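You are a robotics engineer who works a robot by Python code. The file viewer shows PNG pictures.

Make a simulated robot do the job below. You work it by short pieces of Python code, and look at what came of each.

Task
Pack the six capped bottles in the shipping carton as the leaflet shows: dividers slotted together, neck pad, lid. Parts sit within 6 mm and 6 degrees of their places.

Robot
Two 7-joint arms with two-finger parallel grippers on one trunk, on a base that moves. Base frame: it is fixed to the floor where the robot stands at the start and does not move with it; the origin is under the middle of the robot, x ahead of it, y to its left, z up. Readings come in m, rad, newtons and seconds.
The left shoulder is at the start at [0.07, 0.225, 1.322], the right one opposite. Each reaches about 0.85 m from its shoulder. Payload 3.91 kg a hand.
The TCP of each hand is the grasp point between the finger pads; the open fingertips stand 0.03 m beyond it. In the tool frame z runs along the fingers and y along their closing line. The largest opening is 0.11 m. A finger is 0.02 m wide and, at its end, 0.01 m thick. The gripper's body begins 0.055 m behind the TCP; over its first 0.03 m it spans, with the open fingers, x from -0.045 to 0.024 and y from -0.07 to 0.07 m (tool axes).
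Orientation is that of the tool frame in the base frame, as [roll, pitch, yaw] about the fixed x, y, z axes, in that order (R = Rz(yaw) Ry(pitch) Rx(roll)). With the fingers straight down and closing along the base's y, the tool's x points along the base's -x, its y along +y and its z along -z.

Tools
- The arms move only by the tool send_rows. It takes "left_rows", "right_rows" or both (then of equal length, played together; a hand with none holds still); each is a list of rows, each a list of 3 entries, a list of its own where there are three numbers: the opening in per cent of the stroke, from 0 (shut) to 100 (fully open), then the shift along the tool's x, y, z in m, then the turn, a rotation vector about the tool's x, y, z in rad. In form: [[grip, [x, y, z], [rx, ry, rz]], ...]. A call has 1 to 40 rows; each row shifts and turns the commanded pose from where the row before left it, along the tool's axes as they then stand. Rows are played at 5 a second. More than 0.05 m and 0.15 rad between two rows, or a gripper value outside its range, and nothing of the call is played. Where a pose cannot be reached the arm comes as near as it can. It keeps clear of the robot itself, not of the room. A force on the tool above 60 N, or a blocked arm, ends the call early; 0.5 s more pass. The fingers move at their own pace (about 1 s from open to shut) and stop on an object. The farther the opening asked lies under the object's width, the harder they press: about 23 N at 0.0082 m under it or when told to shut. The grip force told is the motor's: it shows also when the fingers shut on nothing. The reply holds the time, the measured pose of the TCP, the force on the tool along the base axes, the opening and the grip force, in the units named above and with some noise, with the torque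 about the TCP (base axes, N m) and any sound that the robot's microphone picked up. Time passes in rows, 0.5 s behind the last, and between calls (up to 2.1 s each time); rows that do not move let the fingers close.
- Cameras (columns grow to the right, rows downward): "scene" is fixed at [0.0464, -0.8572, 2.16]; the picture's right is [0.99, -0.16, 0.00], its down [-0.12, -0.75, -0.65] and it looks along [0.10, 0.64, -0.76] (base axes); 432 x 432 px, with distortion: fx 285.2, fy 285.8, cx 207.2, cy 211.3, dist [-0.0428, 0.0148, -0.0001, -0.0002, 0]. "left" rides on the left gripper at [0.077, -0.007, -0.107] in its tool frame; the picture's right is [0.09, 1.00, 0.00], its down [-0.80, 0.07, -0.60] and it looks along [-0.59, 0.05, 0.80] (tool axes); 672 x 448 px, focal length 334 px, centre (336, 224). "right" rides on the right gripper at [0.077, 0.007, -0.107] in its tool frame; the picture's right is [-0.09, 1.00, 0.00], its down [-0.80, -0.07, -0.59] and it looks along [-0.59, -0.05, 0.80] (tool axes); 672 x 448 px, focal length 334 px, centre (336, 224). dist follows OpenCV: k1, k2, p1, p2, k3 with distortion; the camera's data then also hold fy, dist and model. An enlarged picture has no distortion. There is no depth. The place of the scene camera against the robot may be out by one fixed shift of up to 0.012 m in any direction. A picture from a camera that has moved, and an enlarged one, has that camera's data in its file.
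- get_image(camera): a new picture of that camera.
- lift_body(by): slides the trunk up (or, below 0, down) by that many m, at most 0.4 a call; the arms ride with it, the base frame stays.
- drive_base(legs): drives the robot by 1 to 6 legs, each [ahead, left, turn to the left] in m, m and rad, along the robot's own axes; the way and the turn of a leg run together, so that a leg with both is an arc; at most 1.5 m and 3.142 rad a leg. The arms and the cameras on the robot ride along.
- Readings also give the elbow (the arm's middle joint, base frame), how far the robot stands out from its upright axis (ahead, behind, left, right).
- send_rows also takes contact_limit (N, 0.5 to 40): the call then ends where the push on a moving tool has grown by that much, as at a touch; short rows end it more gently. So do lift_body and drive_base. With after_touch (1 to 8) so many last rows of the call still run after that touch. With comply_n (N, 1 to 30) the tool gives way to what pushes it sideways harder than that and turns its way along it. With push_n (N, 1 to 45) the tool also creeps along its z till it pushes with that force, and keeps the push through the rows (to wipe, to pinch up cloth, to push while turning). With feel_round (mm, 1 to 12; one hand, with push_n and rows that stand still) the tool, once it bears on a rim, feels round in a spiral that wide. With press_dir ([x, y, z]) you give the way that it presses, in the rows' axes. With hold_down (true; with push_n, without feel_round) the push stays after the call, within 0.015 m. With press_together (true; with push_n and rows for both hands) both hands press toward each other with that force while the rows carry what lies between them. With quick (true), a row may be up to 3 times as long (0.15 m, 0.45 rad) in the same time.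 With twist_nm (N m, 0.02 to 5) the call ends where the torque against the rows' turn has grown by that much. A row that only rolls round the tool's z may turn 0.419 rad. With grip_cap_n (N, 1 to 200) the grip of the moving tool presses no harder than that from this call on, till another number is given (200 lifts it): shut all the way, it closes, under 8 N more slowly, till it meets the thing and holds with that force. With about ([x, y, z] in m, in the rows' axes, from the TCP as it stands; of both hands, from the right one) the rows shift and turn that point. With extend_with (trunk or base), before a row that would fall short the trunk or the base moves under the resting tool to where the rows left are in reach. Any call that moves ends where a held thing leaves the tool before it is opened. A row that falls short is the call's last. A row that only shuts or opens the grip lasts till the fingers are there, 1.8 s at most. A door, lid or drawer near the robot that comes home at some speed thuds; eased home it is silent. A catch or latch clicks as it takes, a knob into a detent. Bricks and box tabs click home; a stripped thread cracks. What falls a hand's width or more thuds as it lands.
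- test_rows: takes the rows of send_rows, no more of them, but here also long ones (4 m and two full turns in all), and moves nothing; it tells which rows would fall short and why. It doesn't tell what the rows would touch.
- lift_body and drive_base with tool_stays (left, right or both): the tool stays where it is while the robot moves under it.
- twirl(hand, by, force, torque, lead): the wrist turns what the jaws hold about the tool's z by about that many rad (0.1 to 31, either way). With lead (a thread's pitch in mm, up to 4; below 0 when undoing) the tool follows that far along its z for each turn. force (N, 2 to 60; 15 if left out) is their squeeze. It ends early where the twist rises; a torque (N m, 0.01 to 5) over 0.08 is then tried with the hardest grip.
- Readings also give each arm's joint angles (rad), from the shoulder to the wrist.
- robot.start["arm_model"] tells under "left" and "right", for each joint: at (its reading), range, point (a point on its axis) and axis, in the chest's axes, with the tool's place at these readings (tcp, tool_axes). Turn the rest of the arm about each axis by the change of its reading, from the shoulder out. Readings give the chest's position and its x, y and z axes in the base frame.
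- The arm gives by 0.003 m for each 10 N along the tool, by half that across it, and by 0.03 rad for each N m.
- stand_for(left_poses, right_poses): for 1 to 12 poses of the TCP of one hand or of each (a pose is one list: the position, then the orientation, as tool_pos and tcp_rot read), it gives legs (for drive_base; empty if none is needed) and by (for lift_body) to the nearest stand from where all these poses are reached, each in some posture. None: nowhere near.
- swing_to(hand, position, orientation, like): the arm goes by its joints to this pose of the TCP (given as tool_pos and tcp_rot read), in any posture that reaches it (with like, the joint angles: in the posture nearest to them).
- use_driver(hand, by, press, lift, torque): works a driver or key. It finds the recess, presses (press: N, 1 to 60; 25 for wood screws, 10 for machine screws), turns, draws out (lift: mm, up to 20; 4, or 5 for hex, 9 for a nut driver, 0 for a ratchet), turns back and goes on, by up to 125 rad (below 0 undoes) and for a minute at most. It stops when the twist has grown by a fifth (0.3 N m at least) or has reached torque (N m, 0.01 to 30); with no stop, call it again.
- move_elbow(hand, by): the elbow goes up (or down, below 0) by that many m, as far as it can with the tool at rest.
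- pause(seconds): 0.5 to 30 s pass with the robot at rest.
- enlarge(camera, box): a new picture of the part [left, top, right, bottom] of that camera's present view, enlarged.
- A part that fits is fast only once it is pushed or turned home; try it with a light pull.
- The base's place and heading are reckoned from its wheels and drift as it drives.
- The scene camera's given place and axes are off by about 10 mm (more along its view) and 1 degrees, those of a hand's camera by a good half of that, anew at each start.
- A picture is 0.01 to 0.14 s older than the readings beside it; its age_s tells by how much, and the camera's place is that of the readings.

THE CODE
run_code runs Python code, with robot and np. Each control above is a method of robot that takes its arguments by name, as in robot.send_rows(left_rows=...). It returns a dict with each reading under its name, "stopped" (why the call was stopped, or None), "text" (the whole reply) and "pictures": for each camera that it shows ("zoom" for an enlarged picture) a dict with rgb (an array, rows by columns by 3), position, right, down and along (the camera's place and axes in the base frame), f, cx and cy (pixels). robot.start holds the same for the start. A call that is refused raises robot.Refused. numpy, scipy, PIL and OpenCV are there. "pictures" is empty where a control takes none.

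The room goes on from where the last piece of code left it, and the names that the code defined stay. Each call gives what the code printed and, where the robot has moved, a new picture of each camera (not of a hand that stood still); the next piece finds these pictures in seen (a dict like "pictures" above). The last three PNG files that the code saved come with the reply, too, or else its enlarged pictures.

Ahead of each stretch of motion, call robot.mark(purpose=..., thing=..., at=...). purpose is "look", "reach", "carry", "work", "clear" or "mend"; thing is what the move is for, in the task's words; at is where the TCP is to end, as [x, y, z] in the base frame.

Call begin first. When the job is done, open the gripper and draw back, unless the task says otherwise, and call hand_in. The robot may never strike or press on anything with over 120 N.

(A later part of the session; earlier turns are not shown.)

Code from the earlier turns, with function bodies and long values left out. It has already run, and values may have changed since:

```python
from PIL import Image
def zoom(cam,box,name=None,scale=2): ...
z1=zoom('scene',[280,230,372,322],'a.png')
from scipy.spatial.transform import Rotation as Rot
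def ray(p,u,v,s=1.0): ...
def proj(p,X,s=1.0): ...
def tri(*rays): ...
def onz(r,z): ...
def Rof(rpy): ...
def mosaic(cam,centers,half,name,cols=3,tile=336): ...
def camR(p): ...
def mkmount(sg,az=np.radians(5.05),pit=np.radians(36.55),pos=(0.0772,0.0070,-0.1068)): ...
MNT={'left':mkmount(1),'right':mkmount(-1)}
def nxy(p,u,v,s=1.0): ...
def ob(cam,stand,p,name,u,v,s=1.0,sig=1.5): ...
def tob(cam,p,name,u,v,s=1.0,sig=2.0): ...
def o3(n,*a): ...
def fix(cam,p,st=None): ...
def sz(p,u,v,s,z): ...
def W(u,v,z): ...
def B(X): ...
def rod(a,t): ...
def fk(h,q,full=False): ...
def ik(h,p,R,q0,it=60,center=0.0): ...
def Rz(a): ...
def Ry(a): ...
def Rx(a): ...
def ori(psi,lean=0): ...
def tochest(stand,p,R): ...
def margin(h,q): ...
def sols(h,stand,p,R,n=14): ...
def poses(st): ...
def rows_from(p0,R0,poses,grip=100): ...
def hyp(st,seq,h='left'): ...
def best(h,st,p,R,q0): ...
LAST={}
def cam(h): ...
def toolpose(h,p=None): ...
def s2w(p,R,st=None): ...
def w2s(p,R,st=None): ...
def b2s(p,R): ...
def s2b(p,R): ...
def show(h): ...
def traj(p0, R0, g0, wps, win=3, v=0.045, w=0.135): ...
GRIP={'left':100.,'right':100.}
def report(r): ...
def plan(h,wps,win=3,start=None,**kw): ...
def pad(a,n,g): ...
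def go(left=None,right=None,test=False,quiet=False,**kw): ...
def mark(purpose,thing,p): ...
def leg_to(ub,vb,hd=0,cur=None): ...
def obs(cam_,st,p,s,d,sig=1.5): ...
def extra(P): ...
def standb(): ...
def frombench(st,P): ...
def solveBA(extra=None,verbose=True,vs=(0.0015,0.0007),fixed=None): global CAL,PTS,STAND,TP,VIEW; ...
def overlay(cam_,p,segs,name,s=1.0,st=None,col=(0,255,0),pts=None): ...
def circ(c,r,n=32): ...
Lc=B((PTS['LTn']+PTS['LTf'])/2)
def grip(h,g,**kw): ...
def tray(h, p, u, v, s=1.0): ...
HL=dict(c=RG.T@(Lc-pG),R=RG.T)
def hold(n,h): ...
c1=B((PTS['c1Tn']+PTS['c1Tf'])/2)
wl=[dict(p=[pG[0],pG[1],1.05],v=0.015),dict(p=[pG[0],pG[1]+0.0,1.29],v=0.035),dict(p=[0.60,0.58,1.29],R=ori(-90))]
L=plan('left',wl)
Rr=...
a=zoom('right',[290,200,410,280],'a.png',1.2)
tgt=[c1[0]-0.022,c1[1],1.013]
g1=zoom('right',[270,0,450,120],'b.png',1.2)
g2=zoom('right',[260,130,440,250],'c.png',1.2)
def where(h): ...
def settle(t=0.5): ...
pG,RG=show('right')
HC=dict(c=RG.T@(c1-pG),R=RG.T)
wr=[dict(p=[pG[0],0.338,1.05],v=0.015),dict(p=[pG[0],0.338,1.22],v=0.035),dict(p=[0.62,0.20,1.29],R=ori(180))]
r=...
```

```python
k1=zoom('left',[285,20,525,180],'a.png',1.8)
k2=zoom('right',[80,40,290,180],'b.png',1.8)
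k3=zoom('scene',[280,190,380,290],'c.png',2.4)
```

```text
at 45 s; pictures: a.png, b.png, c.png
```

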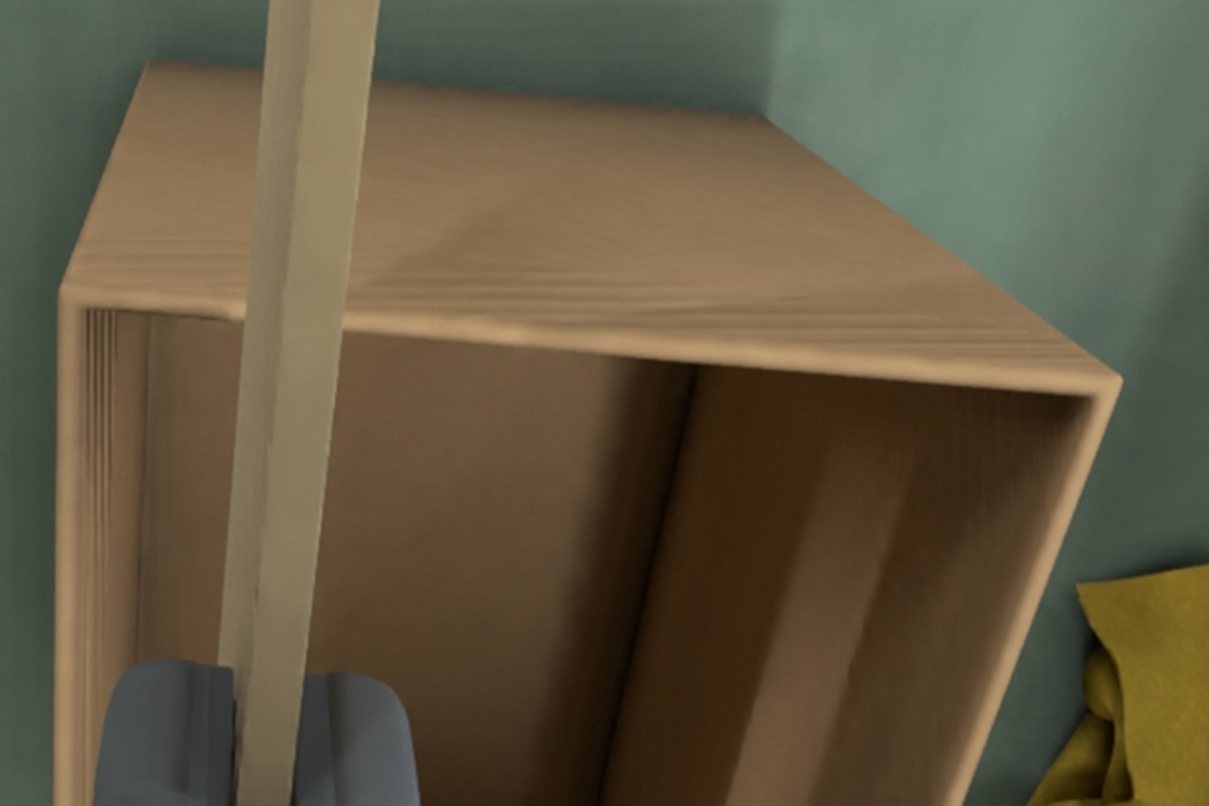

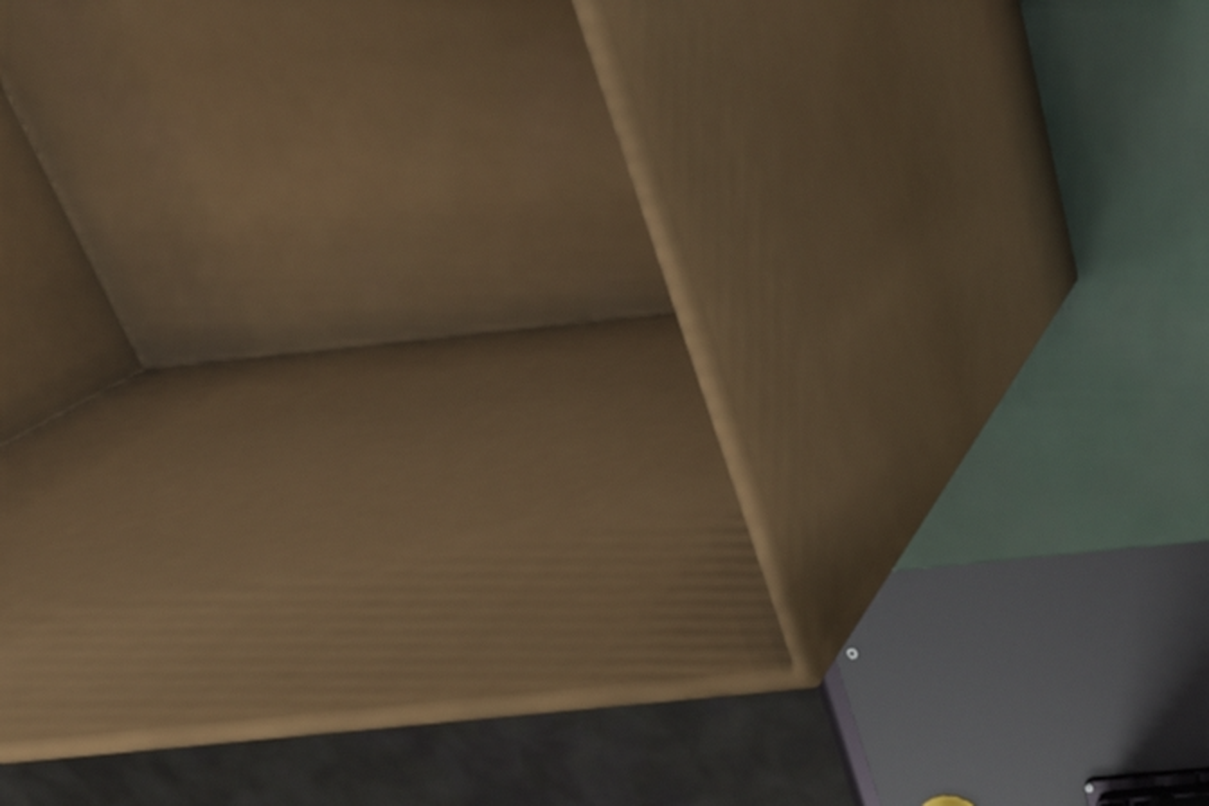

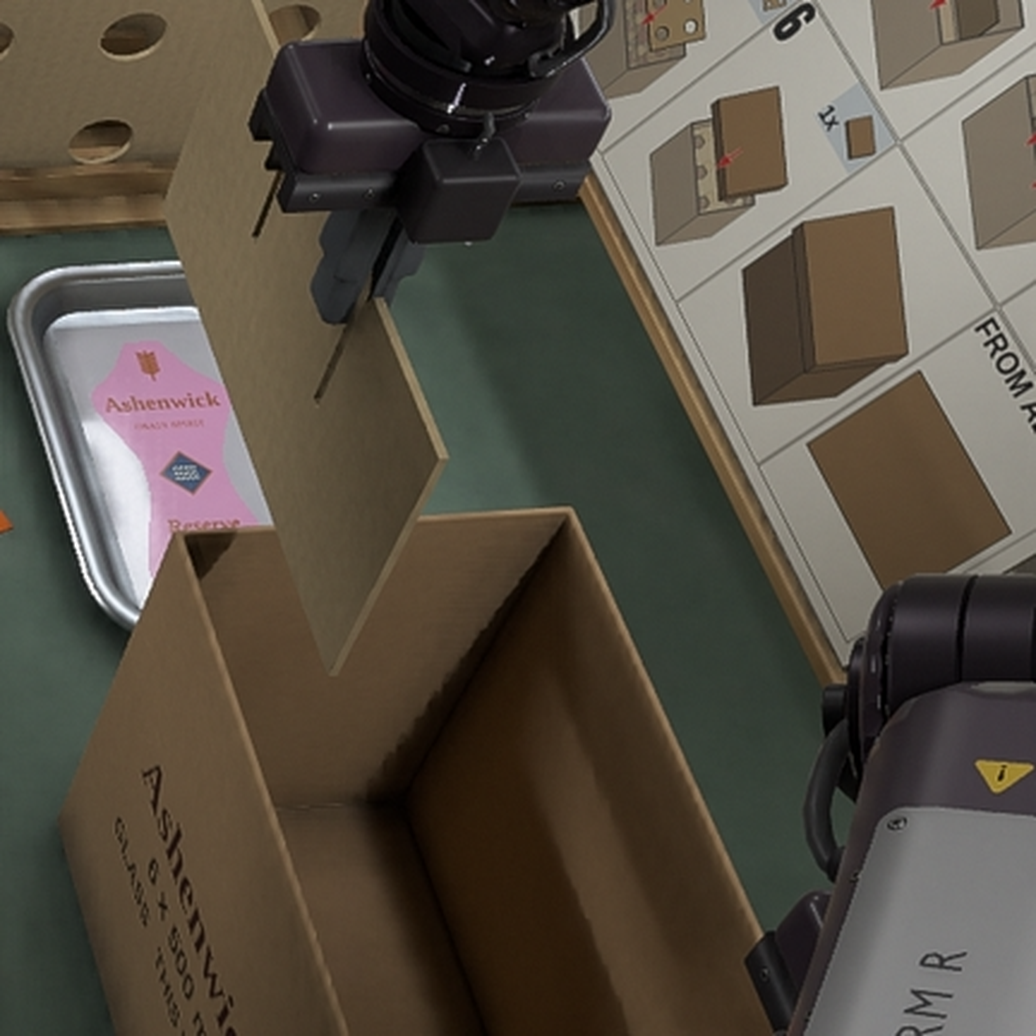

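```python
obs('left',3,k1,1.8,dict(cT_nl=(59,287),cT_fl=(1124,377),cB_nl=(146,61),cB_fl=(765,115)),2)
obs('right',3,k2,1.8,dict(cT_nr=(822,686),cB_nr=(1078,280)),2)
obs('scene',0,z1,2,dict(cT_fl=(519,90)),2)
ex0=extra
def extra(P):
    r=ex0(P); r.append((P['cT_fl'][2]-P['cT_nl'][2])/0.0005); r+=list((P['cT_fl']-P['cB_fl'])[:2]/0.001)
    a=P['cT_fl']-P['cT_nl']; b=P['cT_nr']-P['cT_nl']; r.append(a@b/np.linalg.norm(b)/0.0004); return r
solveBA(extra,vs=(0.0015,0.0008)); CUR=3
for n in PTS:
    if n[:2] in('cT','cB'): print(n,B(PTS[n]))
zr=PTS['cT_nl'][2]
q=fix('left',k1); print('inner nl, fl',B(onz(ray(q,83,309,1.8),zr)),B(onz(ray(q,1097,396,1.8),zr)),'outer',B(onz(ray(q,59,287,1.8),zr)),B(onz(ray(q,1124,377,1.8),zr)))
q=fix('right',k2); print('inner nr',B(onz(ray(q,791,662,1.8),zr)),'outer',B(onz(ray(q,822,686,1.8),zr)),[B(onz(ray(q,143,369,1.8),z)) for z in (0.852,0.854,0.856)])
print('scene fr',B(sz(z1,747,605,2,zr)))
pL,RL=show('left'); show('right')
# divider ends seen by the scene camera
def Lmodel(p,R,H,L=0.255,h=0.15):
    c=p+R@H['c']; ax=R@H['R']; return np.array([c+ax@d for d in ([-L/2,0,0],[L/2,0,0],[L/2,0,-h],[-L/2,0,-h],[-L/2,0,0])])
HL['c']=np.array([0.0330,0,0.0048])
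overlay('scene',k3,[Lmodel(pL,RL,HL)],'a.png',2.4);
```

```text
cal
 [[-0.012  -0.0014  0.0009  0.0008  0.0026  0.0042]
 [ 0.0041 -0.0021 -0.0013 -0.0021 -0.0007  0.0011]
 [ 0.0083  0.003   0.0155 -0.0126 -0.0014  0.0219]] 
sd
 [[0.0011 0.0009 0.0005 0.0001 0.0006 0.0008]
 [0.0011 0.0008 0.0006 0.0001 0.0006 0.0008]
 [0.0021 0.0019 0.0015 0.0031 0.0037 0.003 ]] 
tool [ 0.0095  0.0299  0.023   0.025   0.0455 -0.0626] 
stands [[ 0.      0.      0.    ]
 [ 0.0057  0.0048  0.0089]
 [ 0.0047  0.0048  0.0093]
 [ 0.0059 -0.0023  0.0192]] rms 0.486385494221277 0.21734059303372005 cost 53.848015740609895
  view ('left', 0) [0.317  0.2569 1.4011] [ 0.8341 -1.2473  0.7127  0.4742  0.3283 -0.2073]
  view ('left', 0) [0.3181 0.258  1.5001] [-0.048   0.6324 -0.2689  0.0805 -0.1099 -0.0946]
  view ('left', 1) [0.5593 0.6041 1.5019] [-1.219   0.2578 -0.6314 -0.3158 -0.5045  0.5887]
  view ('left', 1) [0.8002 0.3543 1.3064] [-0.7314 -0.7161  0.4341  0.7912  0.0184 -0.4443]
  view ('left', 2) [0.8061 0.349  1.1775] [-0.0212 -0.4932 -0.0441  0.9005 -0.0348 -0.1514]
  view ('left', 3) [ 0.5743 -0.1296  1.3974] [-0.6673  0.3273 -0.3072 -0.3056 -0.1078 -0.3212]
  view ('right', 0) [ 0.29   -0.0738  1.3977] [-0.3086  0.1129  0.3205 -0.3624  0.2666  0.3914]
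  view ('right', 0) [ 0.2911 -0.0729  1.4988] [-0.3714  0.2423  0.0487 -0.1671 -0.5509 -0.2059]
  view ('right', 1) [0.4906 0.279  1.4975] [0.5228 0.5078 0.5959 0.1794 0.4493 0.2044]
  view ('right', 1) [0.7537 0.1208 1.3062] [ 0.7436  0.454  -0.168  -0.6144  0.0335  0.5333]
  view ('right', 2) [0.7534 0.1193 1.3079] [-0.3348  0.5293  0.7086 -0.8955  0.0382 -0.0743]
  view ('right', 3) [ 0.6119 -0.605   1.3985] [ 0.1434 -0.1315 -0.1895  0.3099  0.1061 -0.1339]
  big scene 0 ledge [-3.6637  1.7316]
cB_fl [ 0.743  -0.1319  0.8488]
cB_nl [ 0.5651 -0.1325  0.8489]
cB_nr [ 0.5654 -0.3981  0.8489]
cT_fl [ 0.7435 -0.1323  1.1032]
cT_nl [ 0.5651 -0.1324  1.1032]
cT_nr [ 0.5651 -0.3985  1.1033]
inner nl, fl [ 0.5694 -0.1353  1.1032] [ 0.7408 -0.1354  1.1032] outer [ 0.5654 -0.1322  1.1032] [ 0.7441 -0.132   1.1032]
inner nr [ 0.5692 -0.3948  1.1032] outer [ 0.5645 -0.3986  1.1032] [array([ 0.5686, -0.1347,  0.852 ]), array([ 0.569 , -0.1361,  0.854 ]), array([ 0.5695, -0.1376,  0.856 ])]
scene fr [ 0.7431 -0.3973  1.1032]
left bench [ 0.5979 -0.1332  1.2904] psi -90.42 z-axis [-0.0032  0.0013 -1.    ]
right bench [ 0.6136 -0.5157  1.2912] psi 179.34 z-axis [ 0.0028 -0.0008 -1.    ]
at 45 s; pictures: a.png
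```

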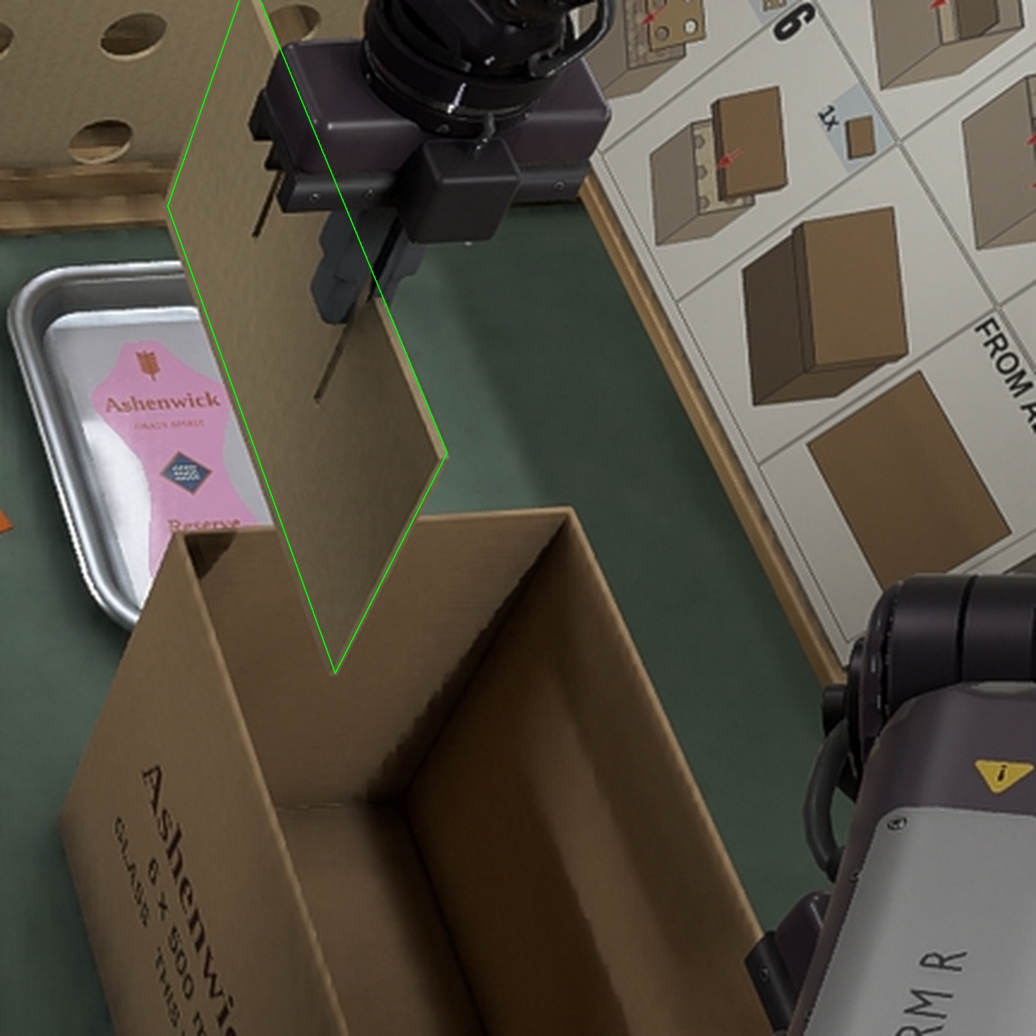

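```python
CC=np.array([0.6543,-0.2654]); ZR=1.1032; ZF=0.853
def objpose(H,c,psi):
    R=ori(psi); return dict(p=np.array(c)-R@H['c'],R=R)
w1=objpose(HL,[*CC,1.29-0.005],-104); w2=objpose(HL,[*CC,ZR+0.15+0.010],-104)
mark('carry','long divider',objpose(HL,[*CC,ZF+0.15],-90)['p'])
r=go(left=plan('left',[dict(**w1,v=0.035),dict(**w2,v=0.015)])+hold(2,'left'),quiet=True)
pL,RL=show('left'); print(Lmodel(pL,RL,HL))
def cartonsegs(c=None,a=0):
    c=CC if c is None else c; out=[]
    for du,dv in ((0.0892,0.1331),(0.0855,0.1295)):
        out.append([np.r_[c,0]+Rz(a)@[sx*du,sy*dv,ZR] for sx,sy in ((1,1),(1,-1),(-1,-1),(-1,1),(1,1))])
    return out
overlay('scene',zoom('scene',[280,215,380,315]),[Lmodel(pL,RL,HL)]+cartonsegs(),'a.png',2.4);
overlay('right',zoom('right',[0,0,300,200]),[Lmodel(pL,RL,HL)]+cartonsegs(),'b.png',1.8);
overlay('left',zoom('left',[150,0,530,260]),cartonsegs(),'c.png',1.8);
```

```text
left bench [ 0.6469 -0.2971  1.269 ] psi -103.81 z-axis [-0.0021 -0.001  -1.    ]
[[ 0.6247 -0.389   1.2647]
 [ 0.6847 -0.1411  1.2635]
 [ 0.6844 -0.1418  1.1135]
 [ 0.6244 -0.3897  1.1148]
 [ 0.6247 -0.389   1.2647]]
at 48 s; pictures: scene, left, a.png, b.png, c.png
```

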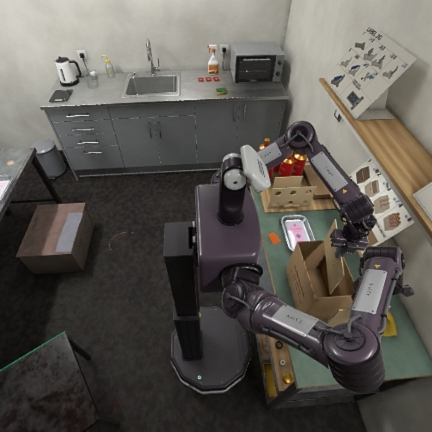

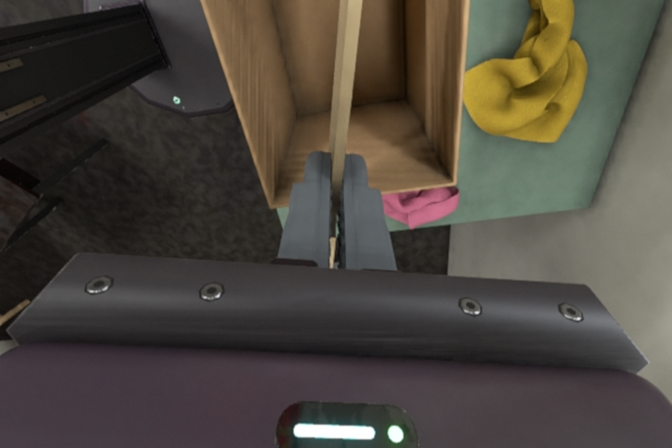

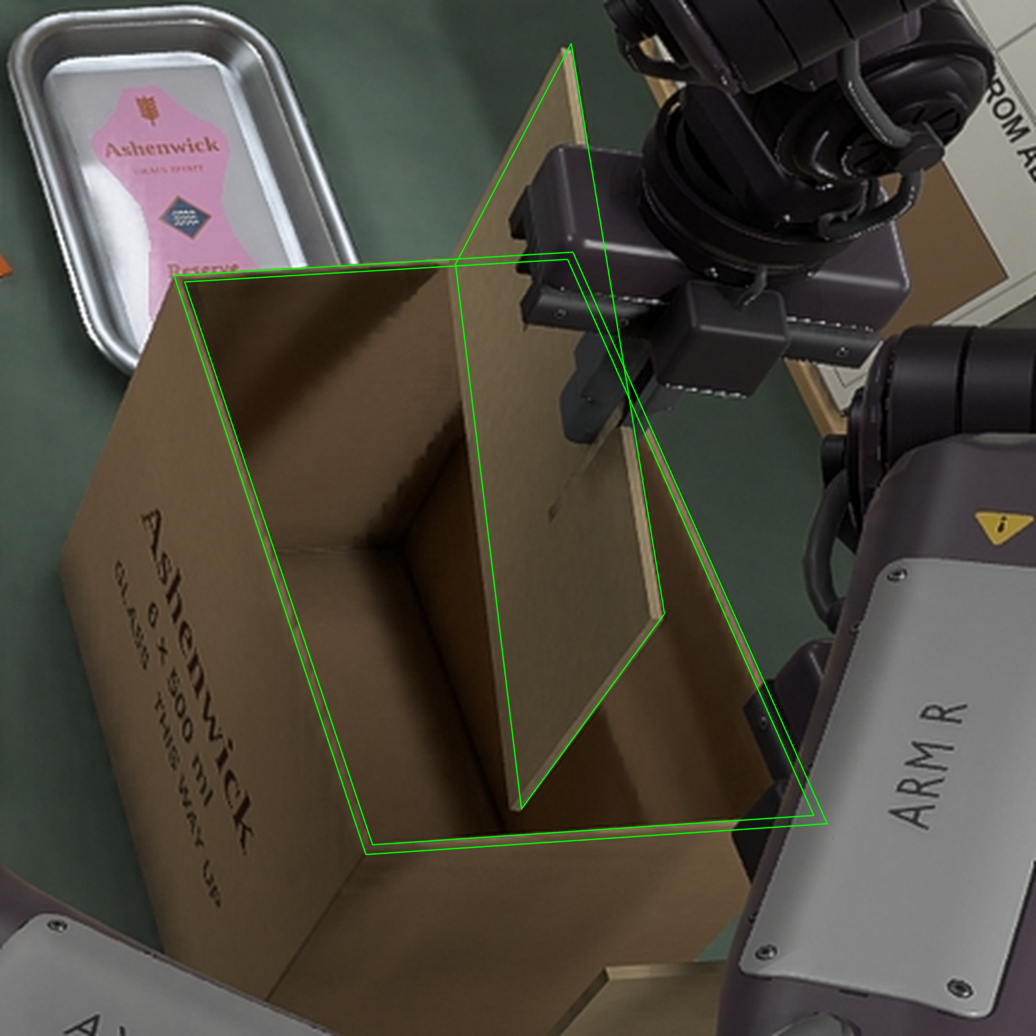

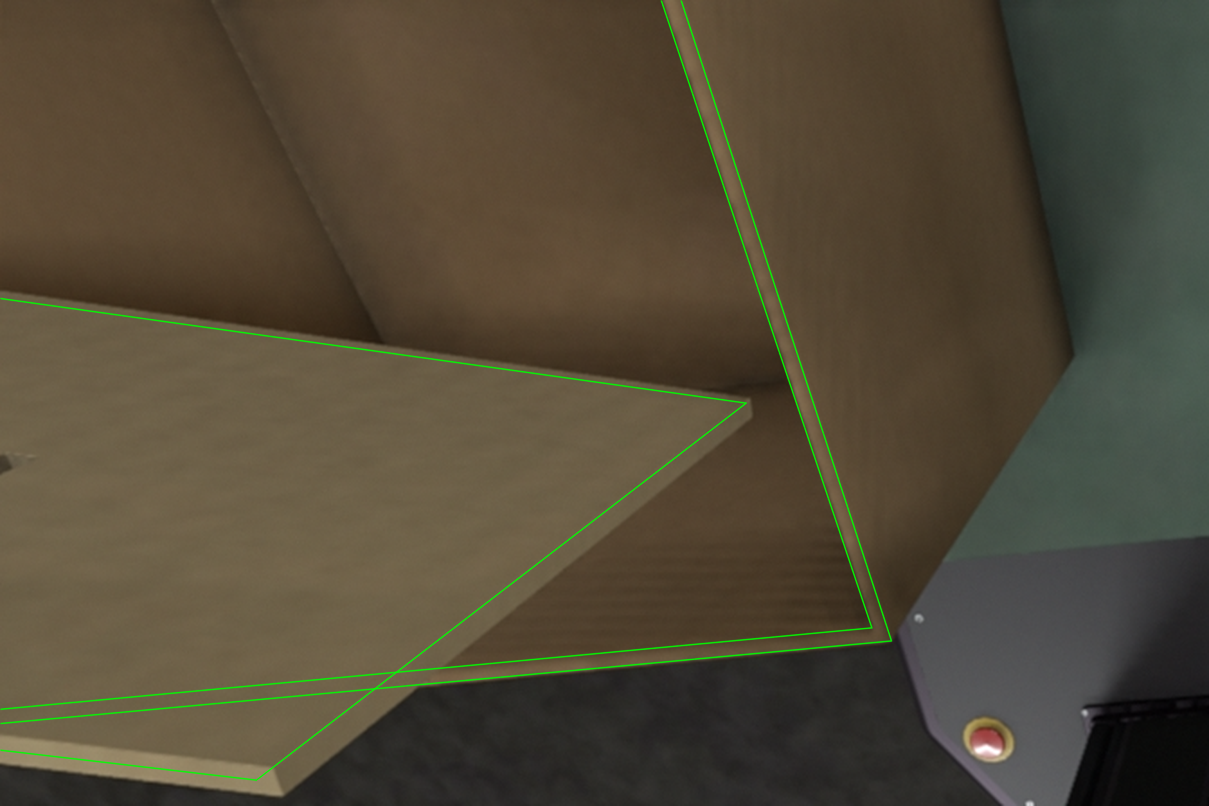

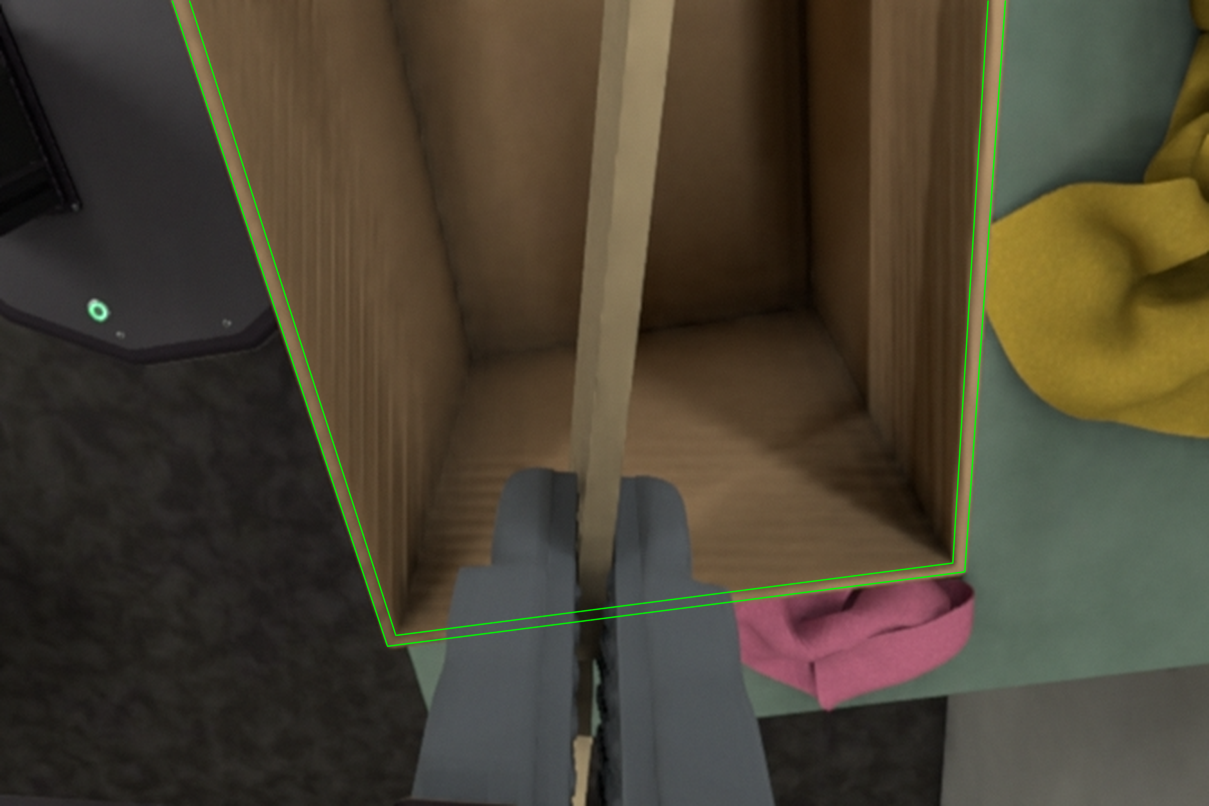

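```python
cL=CC+[0,0.0005]
w1=objpose(HL,[*cL,ZR+0.15-0.025],-104); w2=objpose(HL,[*cL,ZF+0.15+0.06],-100); w3=objpose(HL,[*cL,ZF+0.15+0.010],-90)
r=go(left=plan('left',[dict(**w1,v=0.012),dict(**w2,v=0.022),dict(**w3,v=0.012)])+hold(2,'left'),quiet=True); print(r['left_force'],r['left_torque'])
pL,RL=show('left'); print(Lmodel(pL,RL,HL))
overlay('scene',zoom('scene',[280,215,380,315]),[Lmodel(pL,RL,HL)]+cartonsegs(),'a.png',2.4);
overlay('right',zoom('right',[0,0,300,200]),[Lmodel(pL,RL,HL)]+cartonsegs(),'b.png',1.8);
```

```text
[-0.5, 0.4, -1.4] [-0.04, 0.01, -0.03]
left bench [ 0.6546 -0.297   1.0173] psi -90.10 z-axis [ 0.0031  0.0018 -1.    ]
[[ 0.6549 -0.3915  1.0128]
 [ 0.6544 -0.1365  1.0123]
 [ 0.655  -0.1368  0.8623]
 [ 0.6554 -0.3918  0.8628]
 [ 0.6549 -0.3915  1.0128]]
at 52 s; pictures: scene, left, a.png, b.png
```

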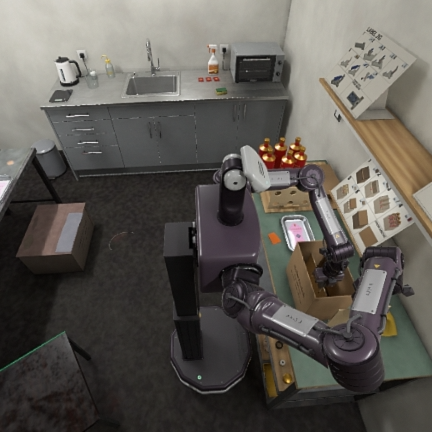

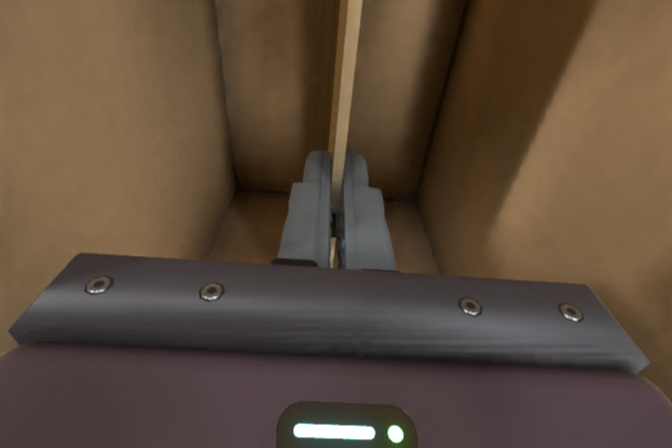

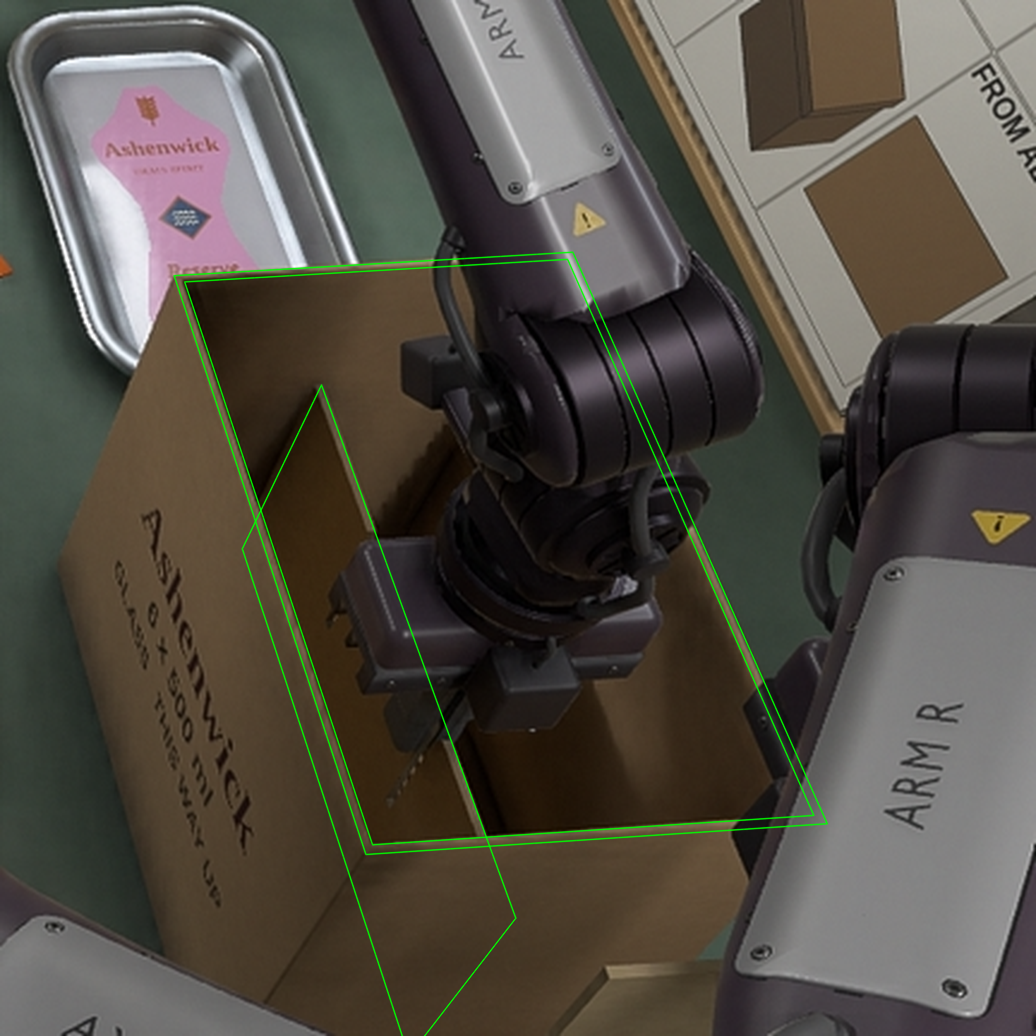

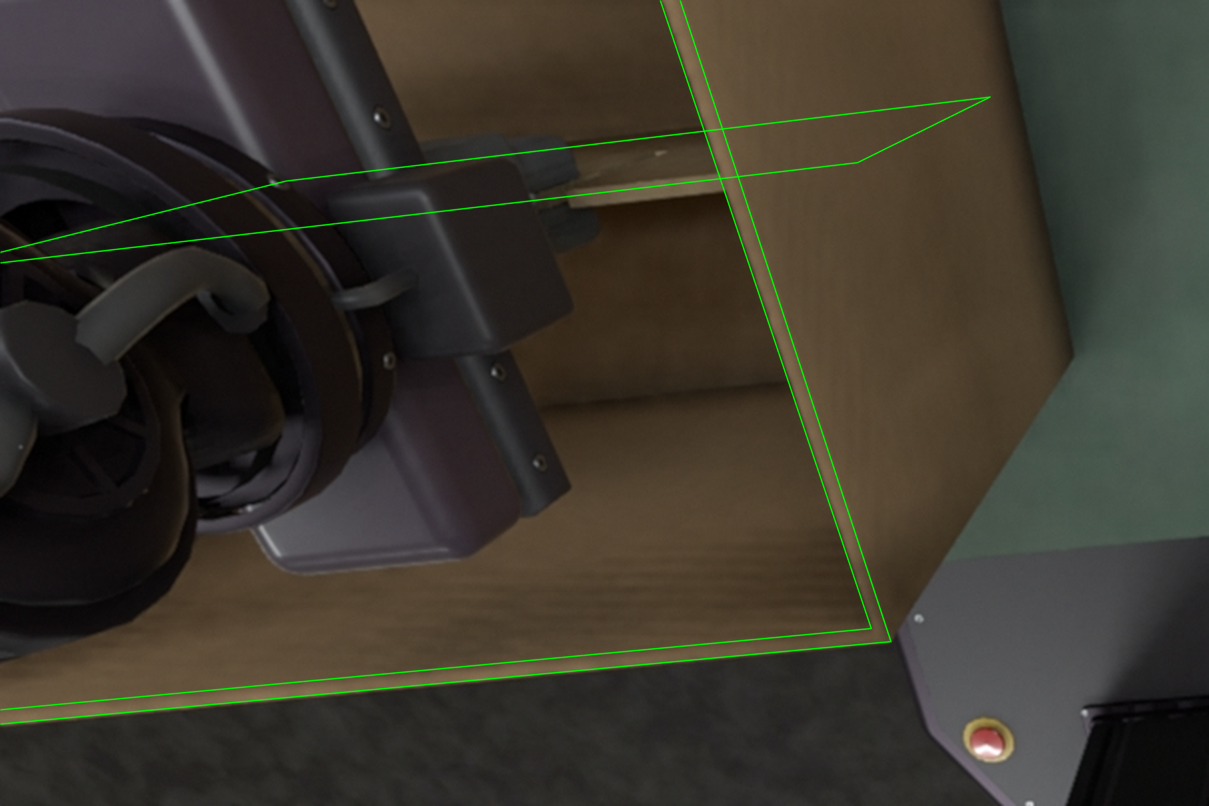

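```python
tg=objpose(HL,[CC[0]+0.0002,CC[1]-0.0002,ZF+0.15-0.004],-90)
rows=plan('left',[dict(**tg,v=0.002)],win=1)
r=go(left=rows,contact_limit=2.5,quiet=True); settle(); print(LAST['left_mean force'],LAST['left_torque'])
pL,RL=show('left'); print(Lmodel(pL,RL,HL))
```

```text
STOPPED stopped in row 8 (left hand): the force on the tool changed by as much as was asked; the commanded pose now lies on the row's line, as far along as the tool got
  time_s 54.3
  left_tool_pos [0.605, -0.3774, 1.0079]
  left_tcp_rot [3.139, -0.002, 1.439]
  left_force [-0.4, 0.7, -0.3]
  left_torque [0.05, 0.06, 0.0]
  left_opening 0.0033
  left_gripper_force 22.8
  left_joint angles [1.656, 0.014, -2.227, 1.361, -0.941, 0.204, 1.393]
  left_elbow [0.5168, -0.1497, 1.4328]
  right_tool_pos [0.5374, -0.5878, 1.2908]
  right_tcp_rot [3.141, -0.003, -0.14]
  right_force [0.5, -0.7, 0.2]
  right_torque [-0.05, 0.01, 0.02]
  right_opening 0.0031
  right_gripper_force 22.7
  right_joint angles [2.456, 0.738, -2.236, 1.951, -1.335, 0.562, -0.504]
  right_elbow [0.2831, -0.7517, 1.5913]
  left joints allow a turn about the tool's z of [4.538, -1.92]
  robot x, y, heading [0.1203, -0.3074, -0.139]
  chest position [0.1292, -0.3118, 1.4194]
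  stops so far 1, the hardest at 67 N
  stopped in row 8 (left hand) the force on the tool changed by as much as was asked; the commanded pose now lies on the row's line, as far along as the tool got
[-0.27, 0.46, 0.01] [0.0, 0.02, 0.01]
left bench [ 0.6552 -0.2985  1.0075] psi -90.16 z-axis [ 0.0035  0.0018 -1.    ]
[[ 0.6554 -0.393   1.003 ]
 [ 0.6552 -0.138   1.0026]
 [ 0.6558 -0.1383  0.8526]
 [ 0.6561 -0.3933  0.853 ]
 [ 0.6554 -0.393   1.003 ]]
at 55 s; pictures: scene, left
```

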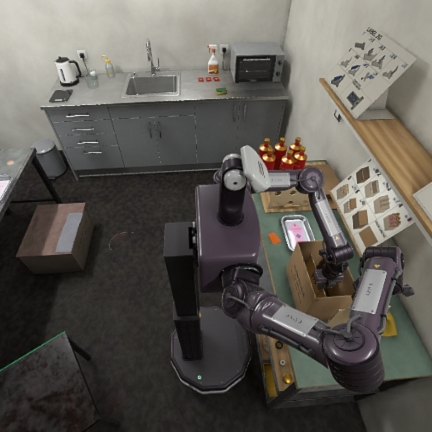

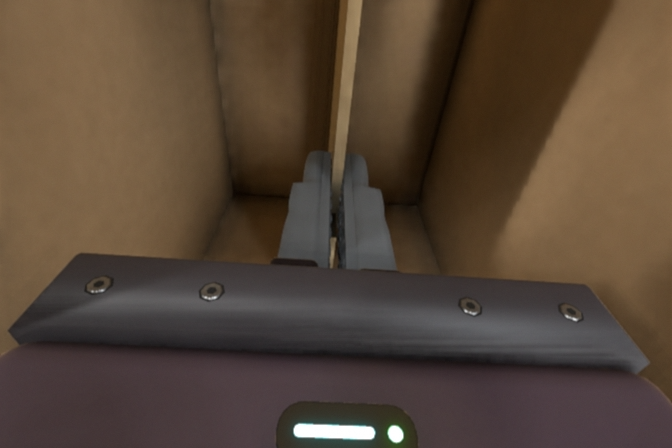

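```python
mark('clear','long divider',pL)
r=grip('left',10); 
g2=zoom('left',[260,60,440,260],'a.png',1.5)
show('left')
```

```text
left open 0.0116 F 0.0 [-1.0, 0.2, 1.2] [-0.02, -0.02, -0.01]
left bench [ 0.6555 -0.2987  1.0078] psi -90.16 z-axis [ 0.002   0.0023 -1.    ]
at 56 s; pictures: scene, left, a.png
```

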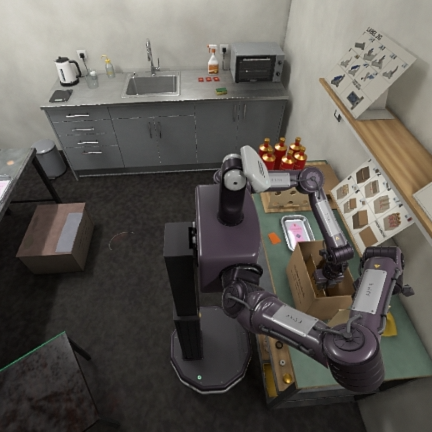

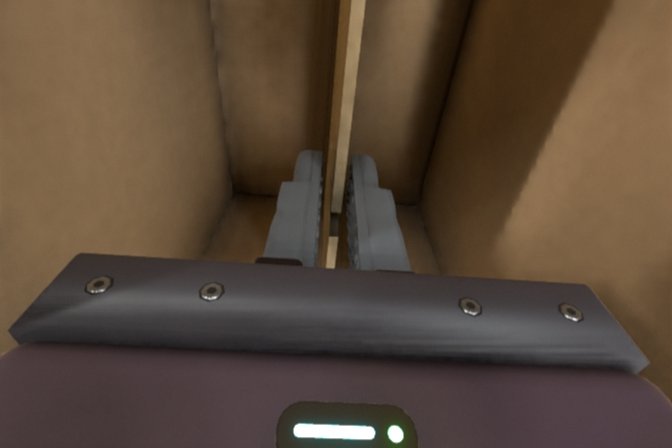

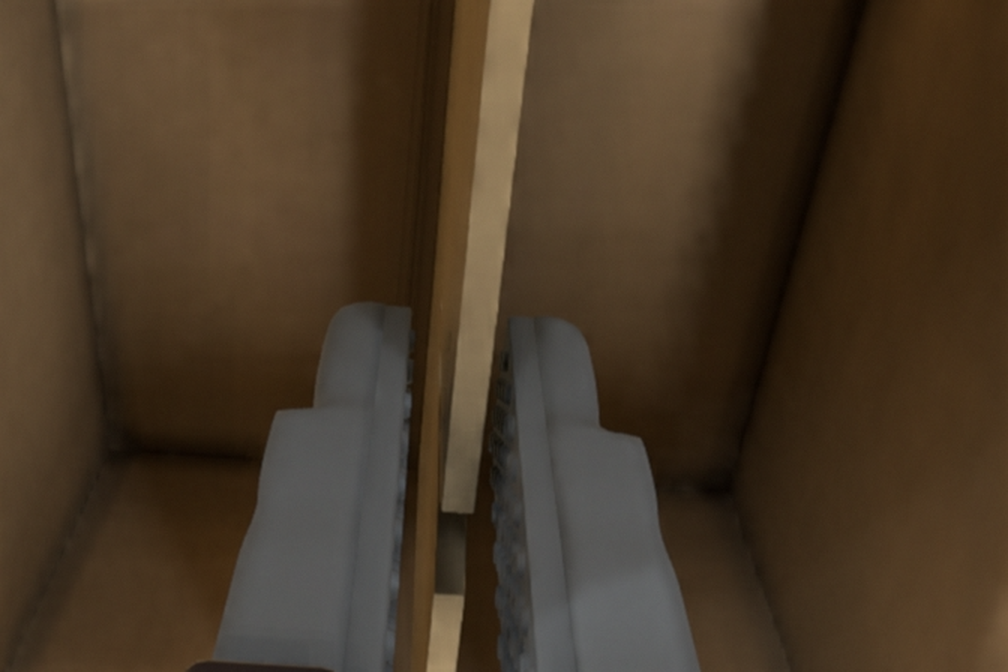

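```python
pL,RL=where('left')
HC['c']=np.array([0.0205,0,0.0066])
wl=[dict(p=[pL[0],pL[1],1.05],v=0.011,g=22),dict(p=[pL[0],pL[1],1.20],v=0.04,g=30),dict(p=[0.654,-0.11,1.28],R=ori(-90),g=55,v=0.035)]
L=plan('left',wl)
VS=(CC[1]-0.04375,CC[1]+0.04375)
w1=objpose(HC,[CC[0],VS[0],1.283],162); w2=objpose(HC,[CC[0],VS[0],ZR+0.15+0.012],162)
Rr=hold(11,'right')+plan('right',[dict(**w1,v=0.03),dict(**w2,v=0.012)])+hold(2,'right')
print(len(L),len(Rr)); go(L,Rr,test=True)
mark('carry','cross divider',objpose(HC,[CC[0],VS[0],ZF+0.15],180)['p'])
r=go(L,Rr,quiet=True); show('left'); pR,RR=show('right')
def Lin(c=CC): return np.array([[c[0],c[1]-0.1275,1.003],[c[0],c[1]+0.1275,1.003]])
def slotm(c=CC): return [[[c[0]-0.005,c[1]+s*0.04375+e*0.0062,1.003],[c[0]+0.005,c[1]+s*0.04375+e*0.0062,1.003]] for s in (-1,1) for e in (-1,1)]
def Cmodel(p,R,H):
    c=p+R@H['c']; ax=R@H['R']; return [Lmodel(p,R,H,0.1672),[c+ax@[0,0,-0.075],c+ax@[0,0,-0.15]]]
m1=zoom('left',[190,40,490,260])
overlay('left',m1,Cmodel(pR,RR,HC)+cartonsegs()+[Lin()]+slotm(),'a.png',1.8);
m2=zoom('right',[150,0,540,260])
overlay('right',m2,cartonsegs()+[Lin()]+slotm(),'b.png',1.8);
```

```text
17 25
25 rows; every row is in reach
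left bench [ 0.6525 -0.109   1.2791] psi -89.87 z-axis [-0.0056 -0.0033 -1.    ]
right bench [ 0.6342 -0.3025  1.2717] psi 162.11 z-axis [ 0.0022 -0.0018 -1.    ]
at 61 s; pictures: scene, right, left, a.png, b.png
```

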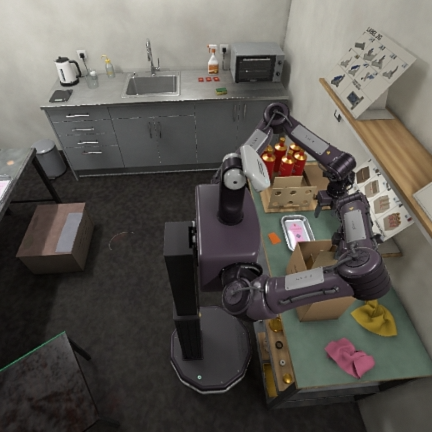

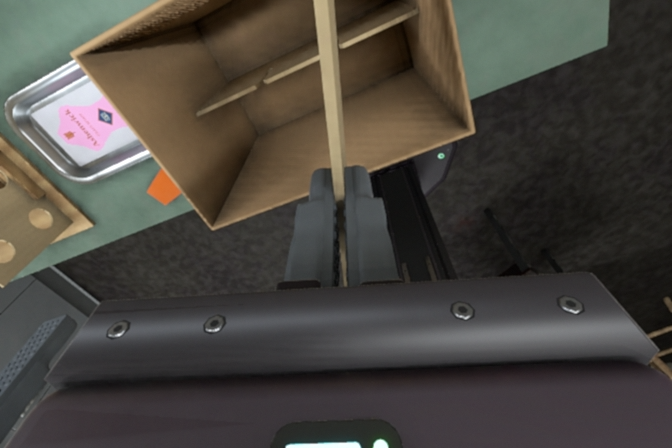

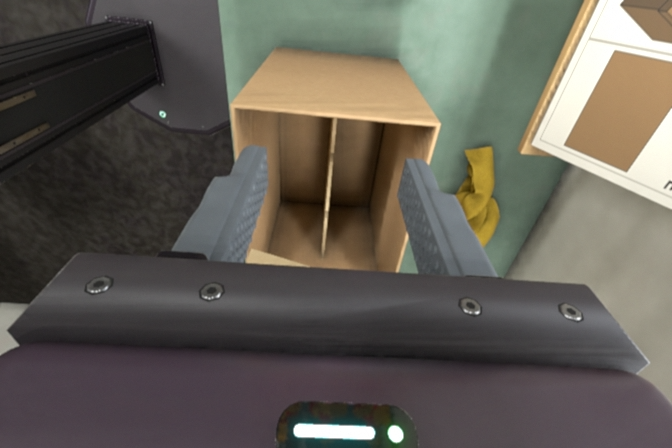

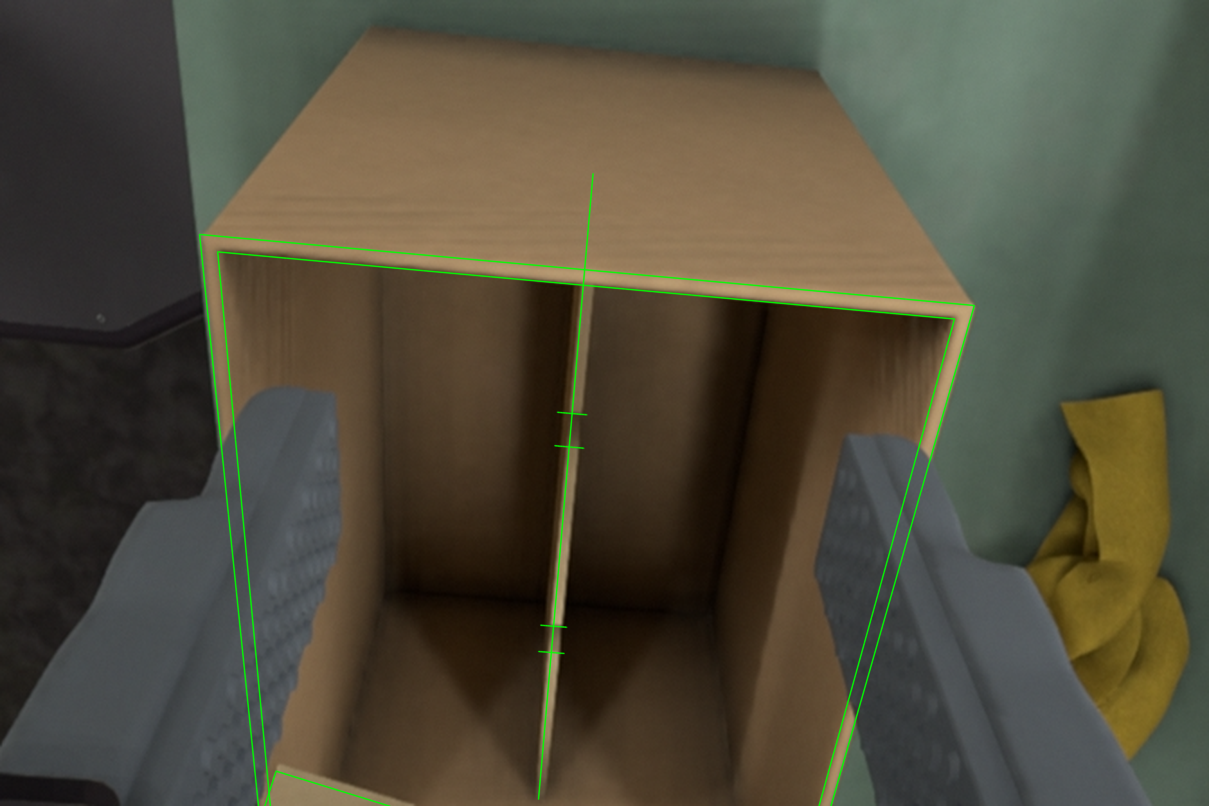

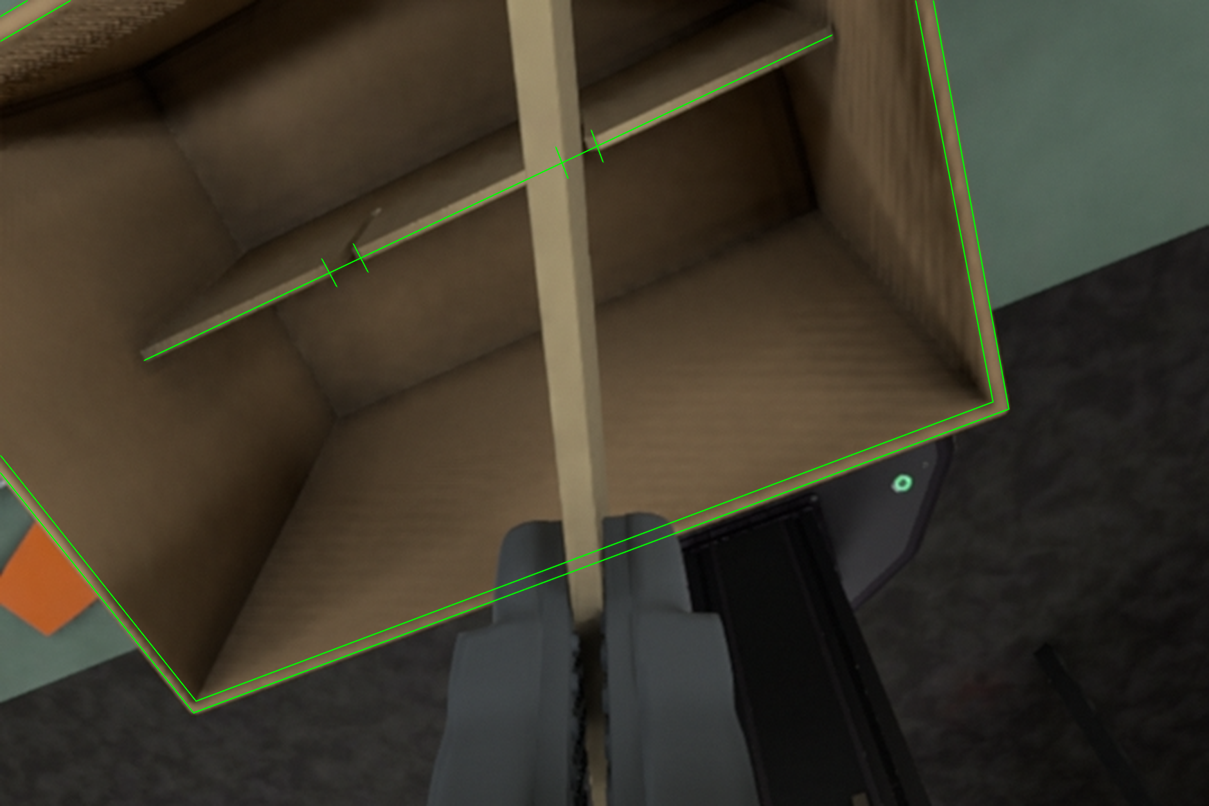

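```python
cu=0.6552
w1=objpose(HC,[CC[0],VS[0],ZR+0.15-0.02],162); w2=objpose(HC,[cu,VS[0],1.003+0.15+0.02],180); w3=objpose(HC,[cu,VS[0],1.003+0.15+0.006],180)
r=go(right=plan('right',[dict(**w1,v=0.012),dict(**w2,v=0.015,w=0.07),dict(**w3,v=0.008)])+hold(2,'right'),quiet=True); print(r['right_force'])
pR,RR=show('right'); print(Cmodel(pR,RR,HC))
m1=zoom('left',[265,170,385,250])
overlay('left',m1,Cmodel(pR,RR,HC)+[Lin([0.6555,CC[1]])]+slotm([0.6555,CC[1]]),'a.png',1.8);
Image.fromarray(m1['rgb']).resize((1209,806),Image.LANCZOS).save('b.png')
m2=zoom('right',[240,0,450,140],'c.png',1.8)
```

```text
[0.8, 0.3, 0.3]
right bench [ 0.6346 -0.3076  1.1645] psi 179.70 z-axis [-0.0038  0.0049 -1.    ]
[array([[ 0.5714, -0.3071,  1.158 ],
       [ 0.7386, -0.3084,  1.1578],
       [ 0.7384, -0.3083,  1.0078],
       [ 0.5712, -0.3069,  1.008 ],
       [ 0.5714, -0.3071,  1.158 ]]), [array([ 0.6549, -0.3077,  1.0829]), array([ 0.6548, -0.3076,  1.0079])]]
at 64 s; pictures: scene, right, a.png, b.png, c.png
```

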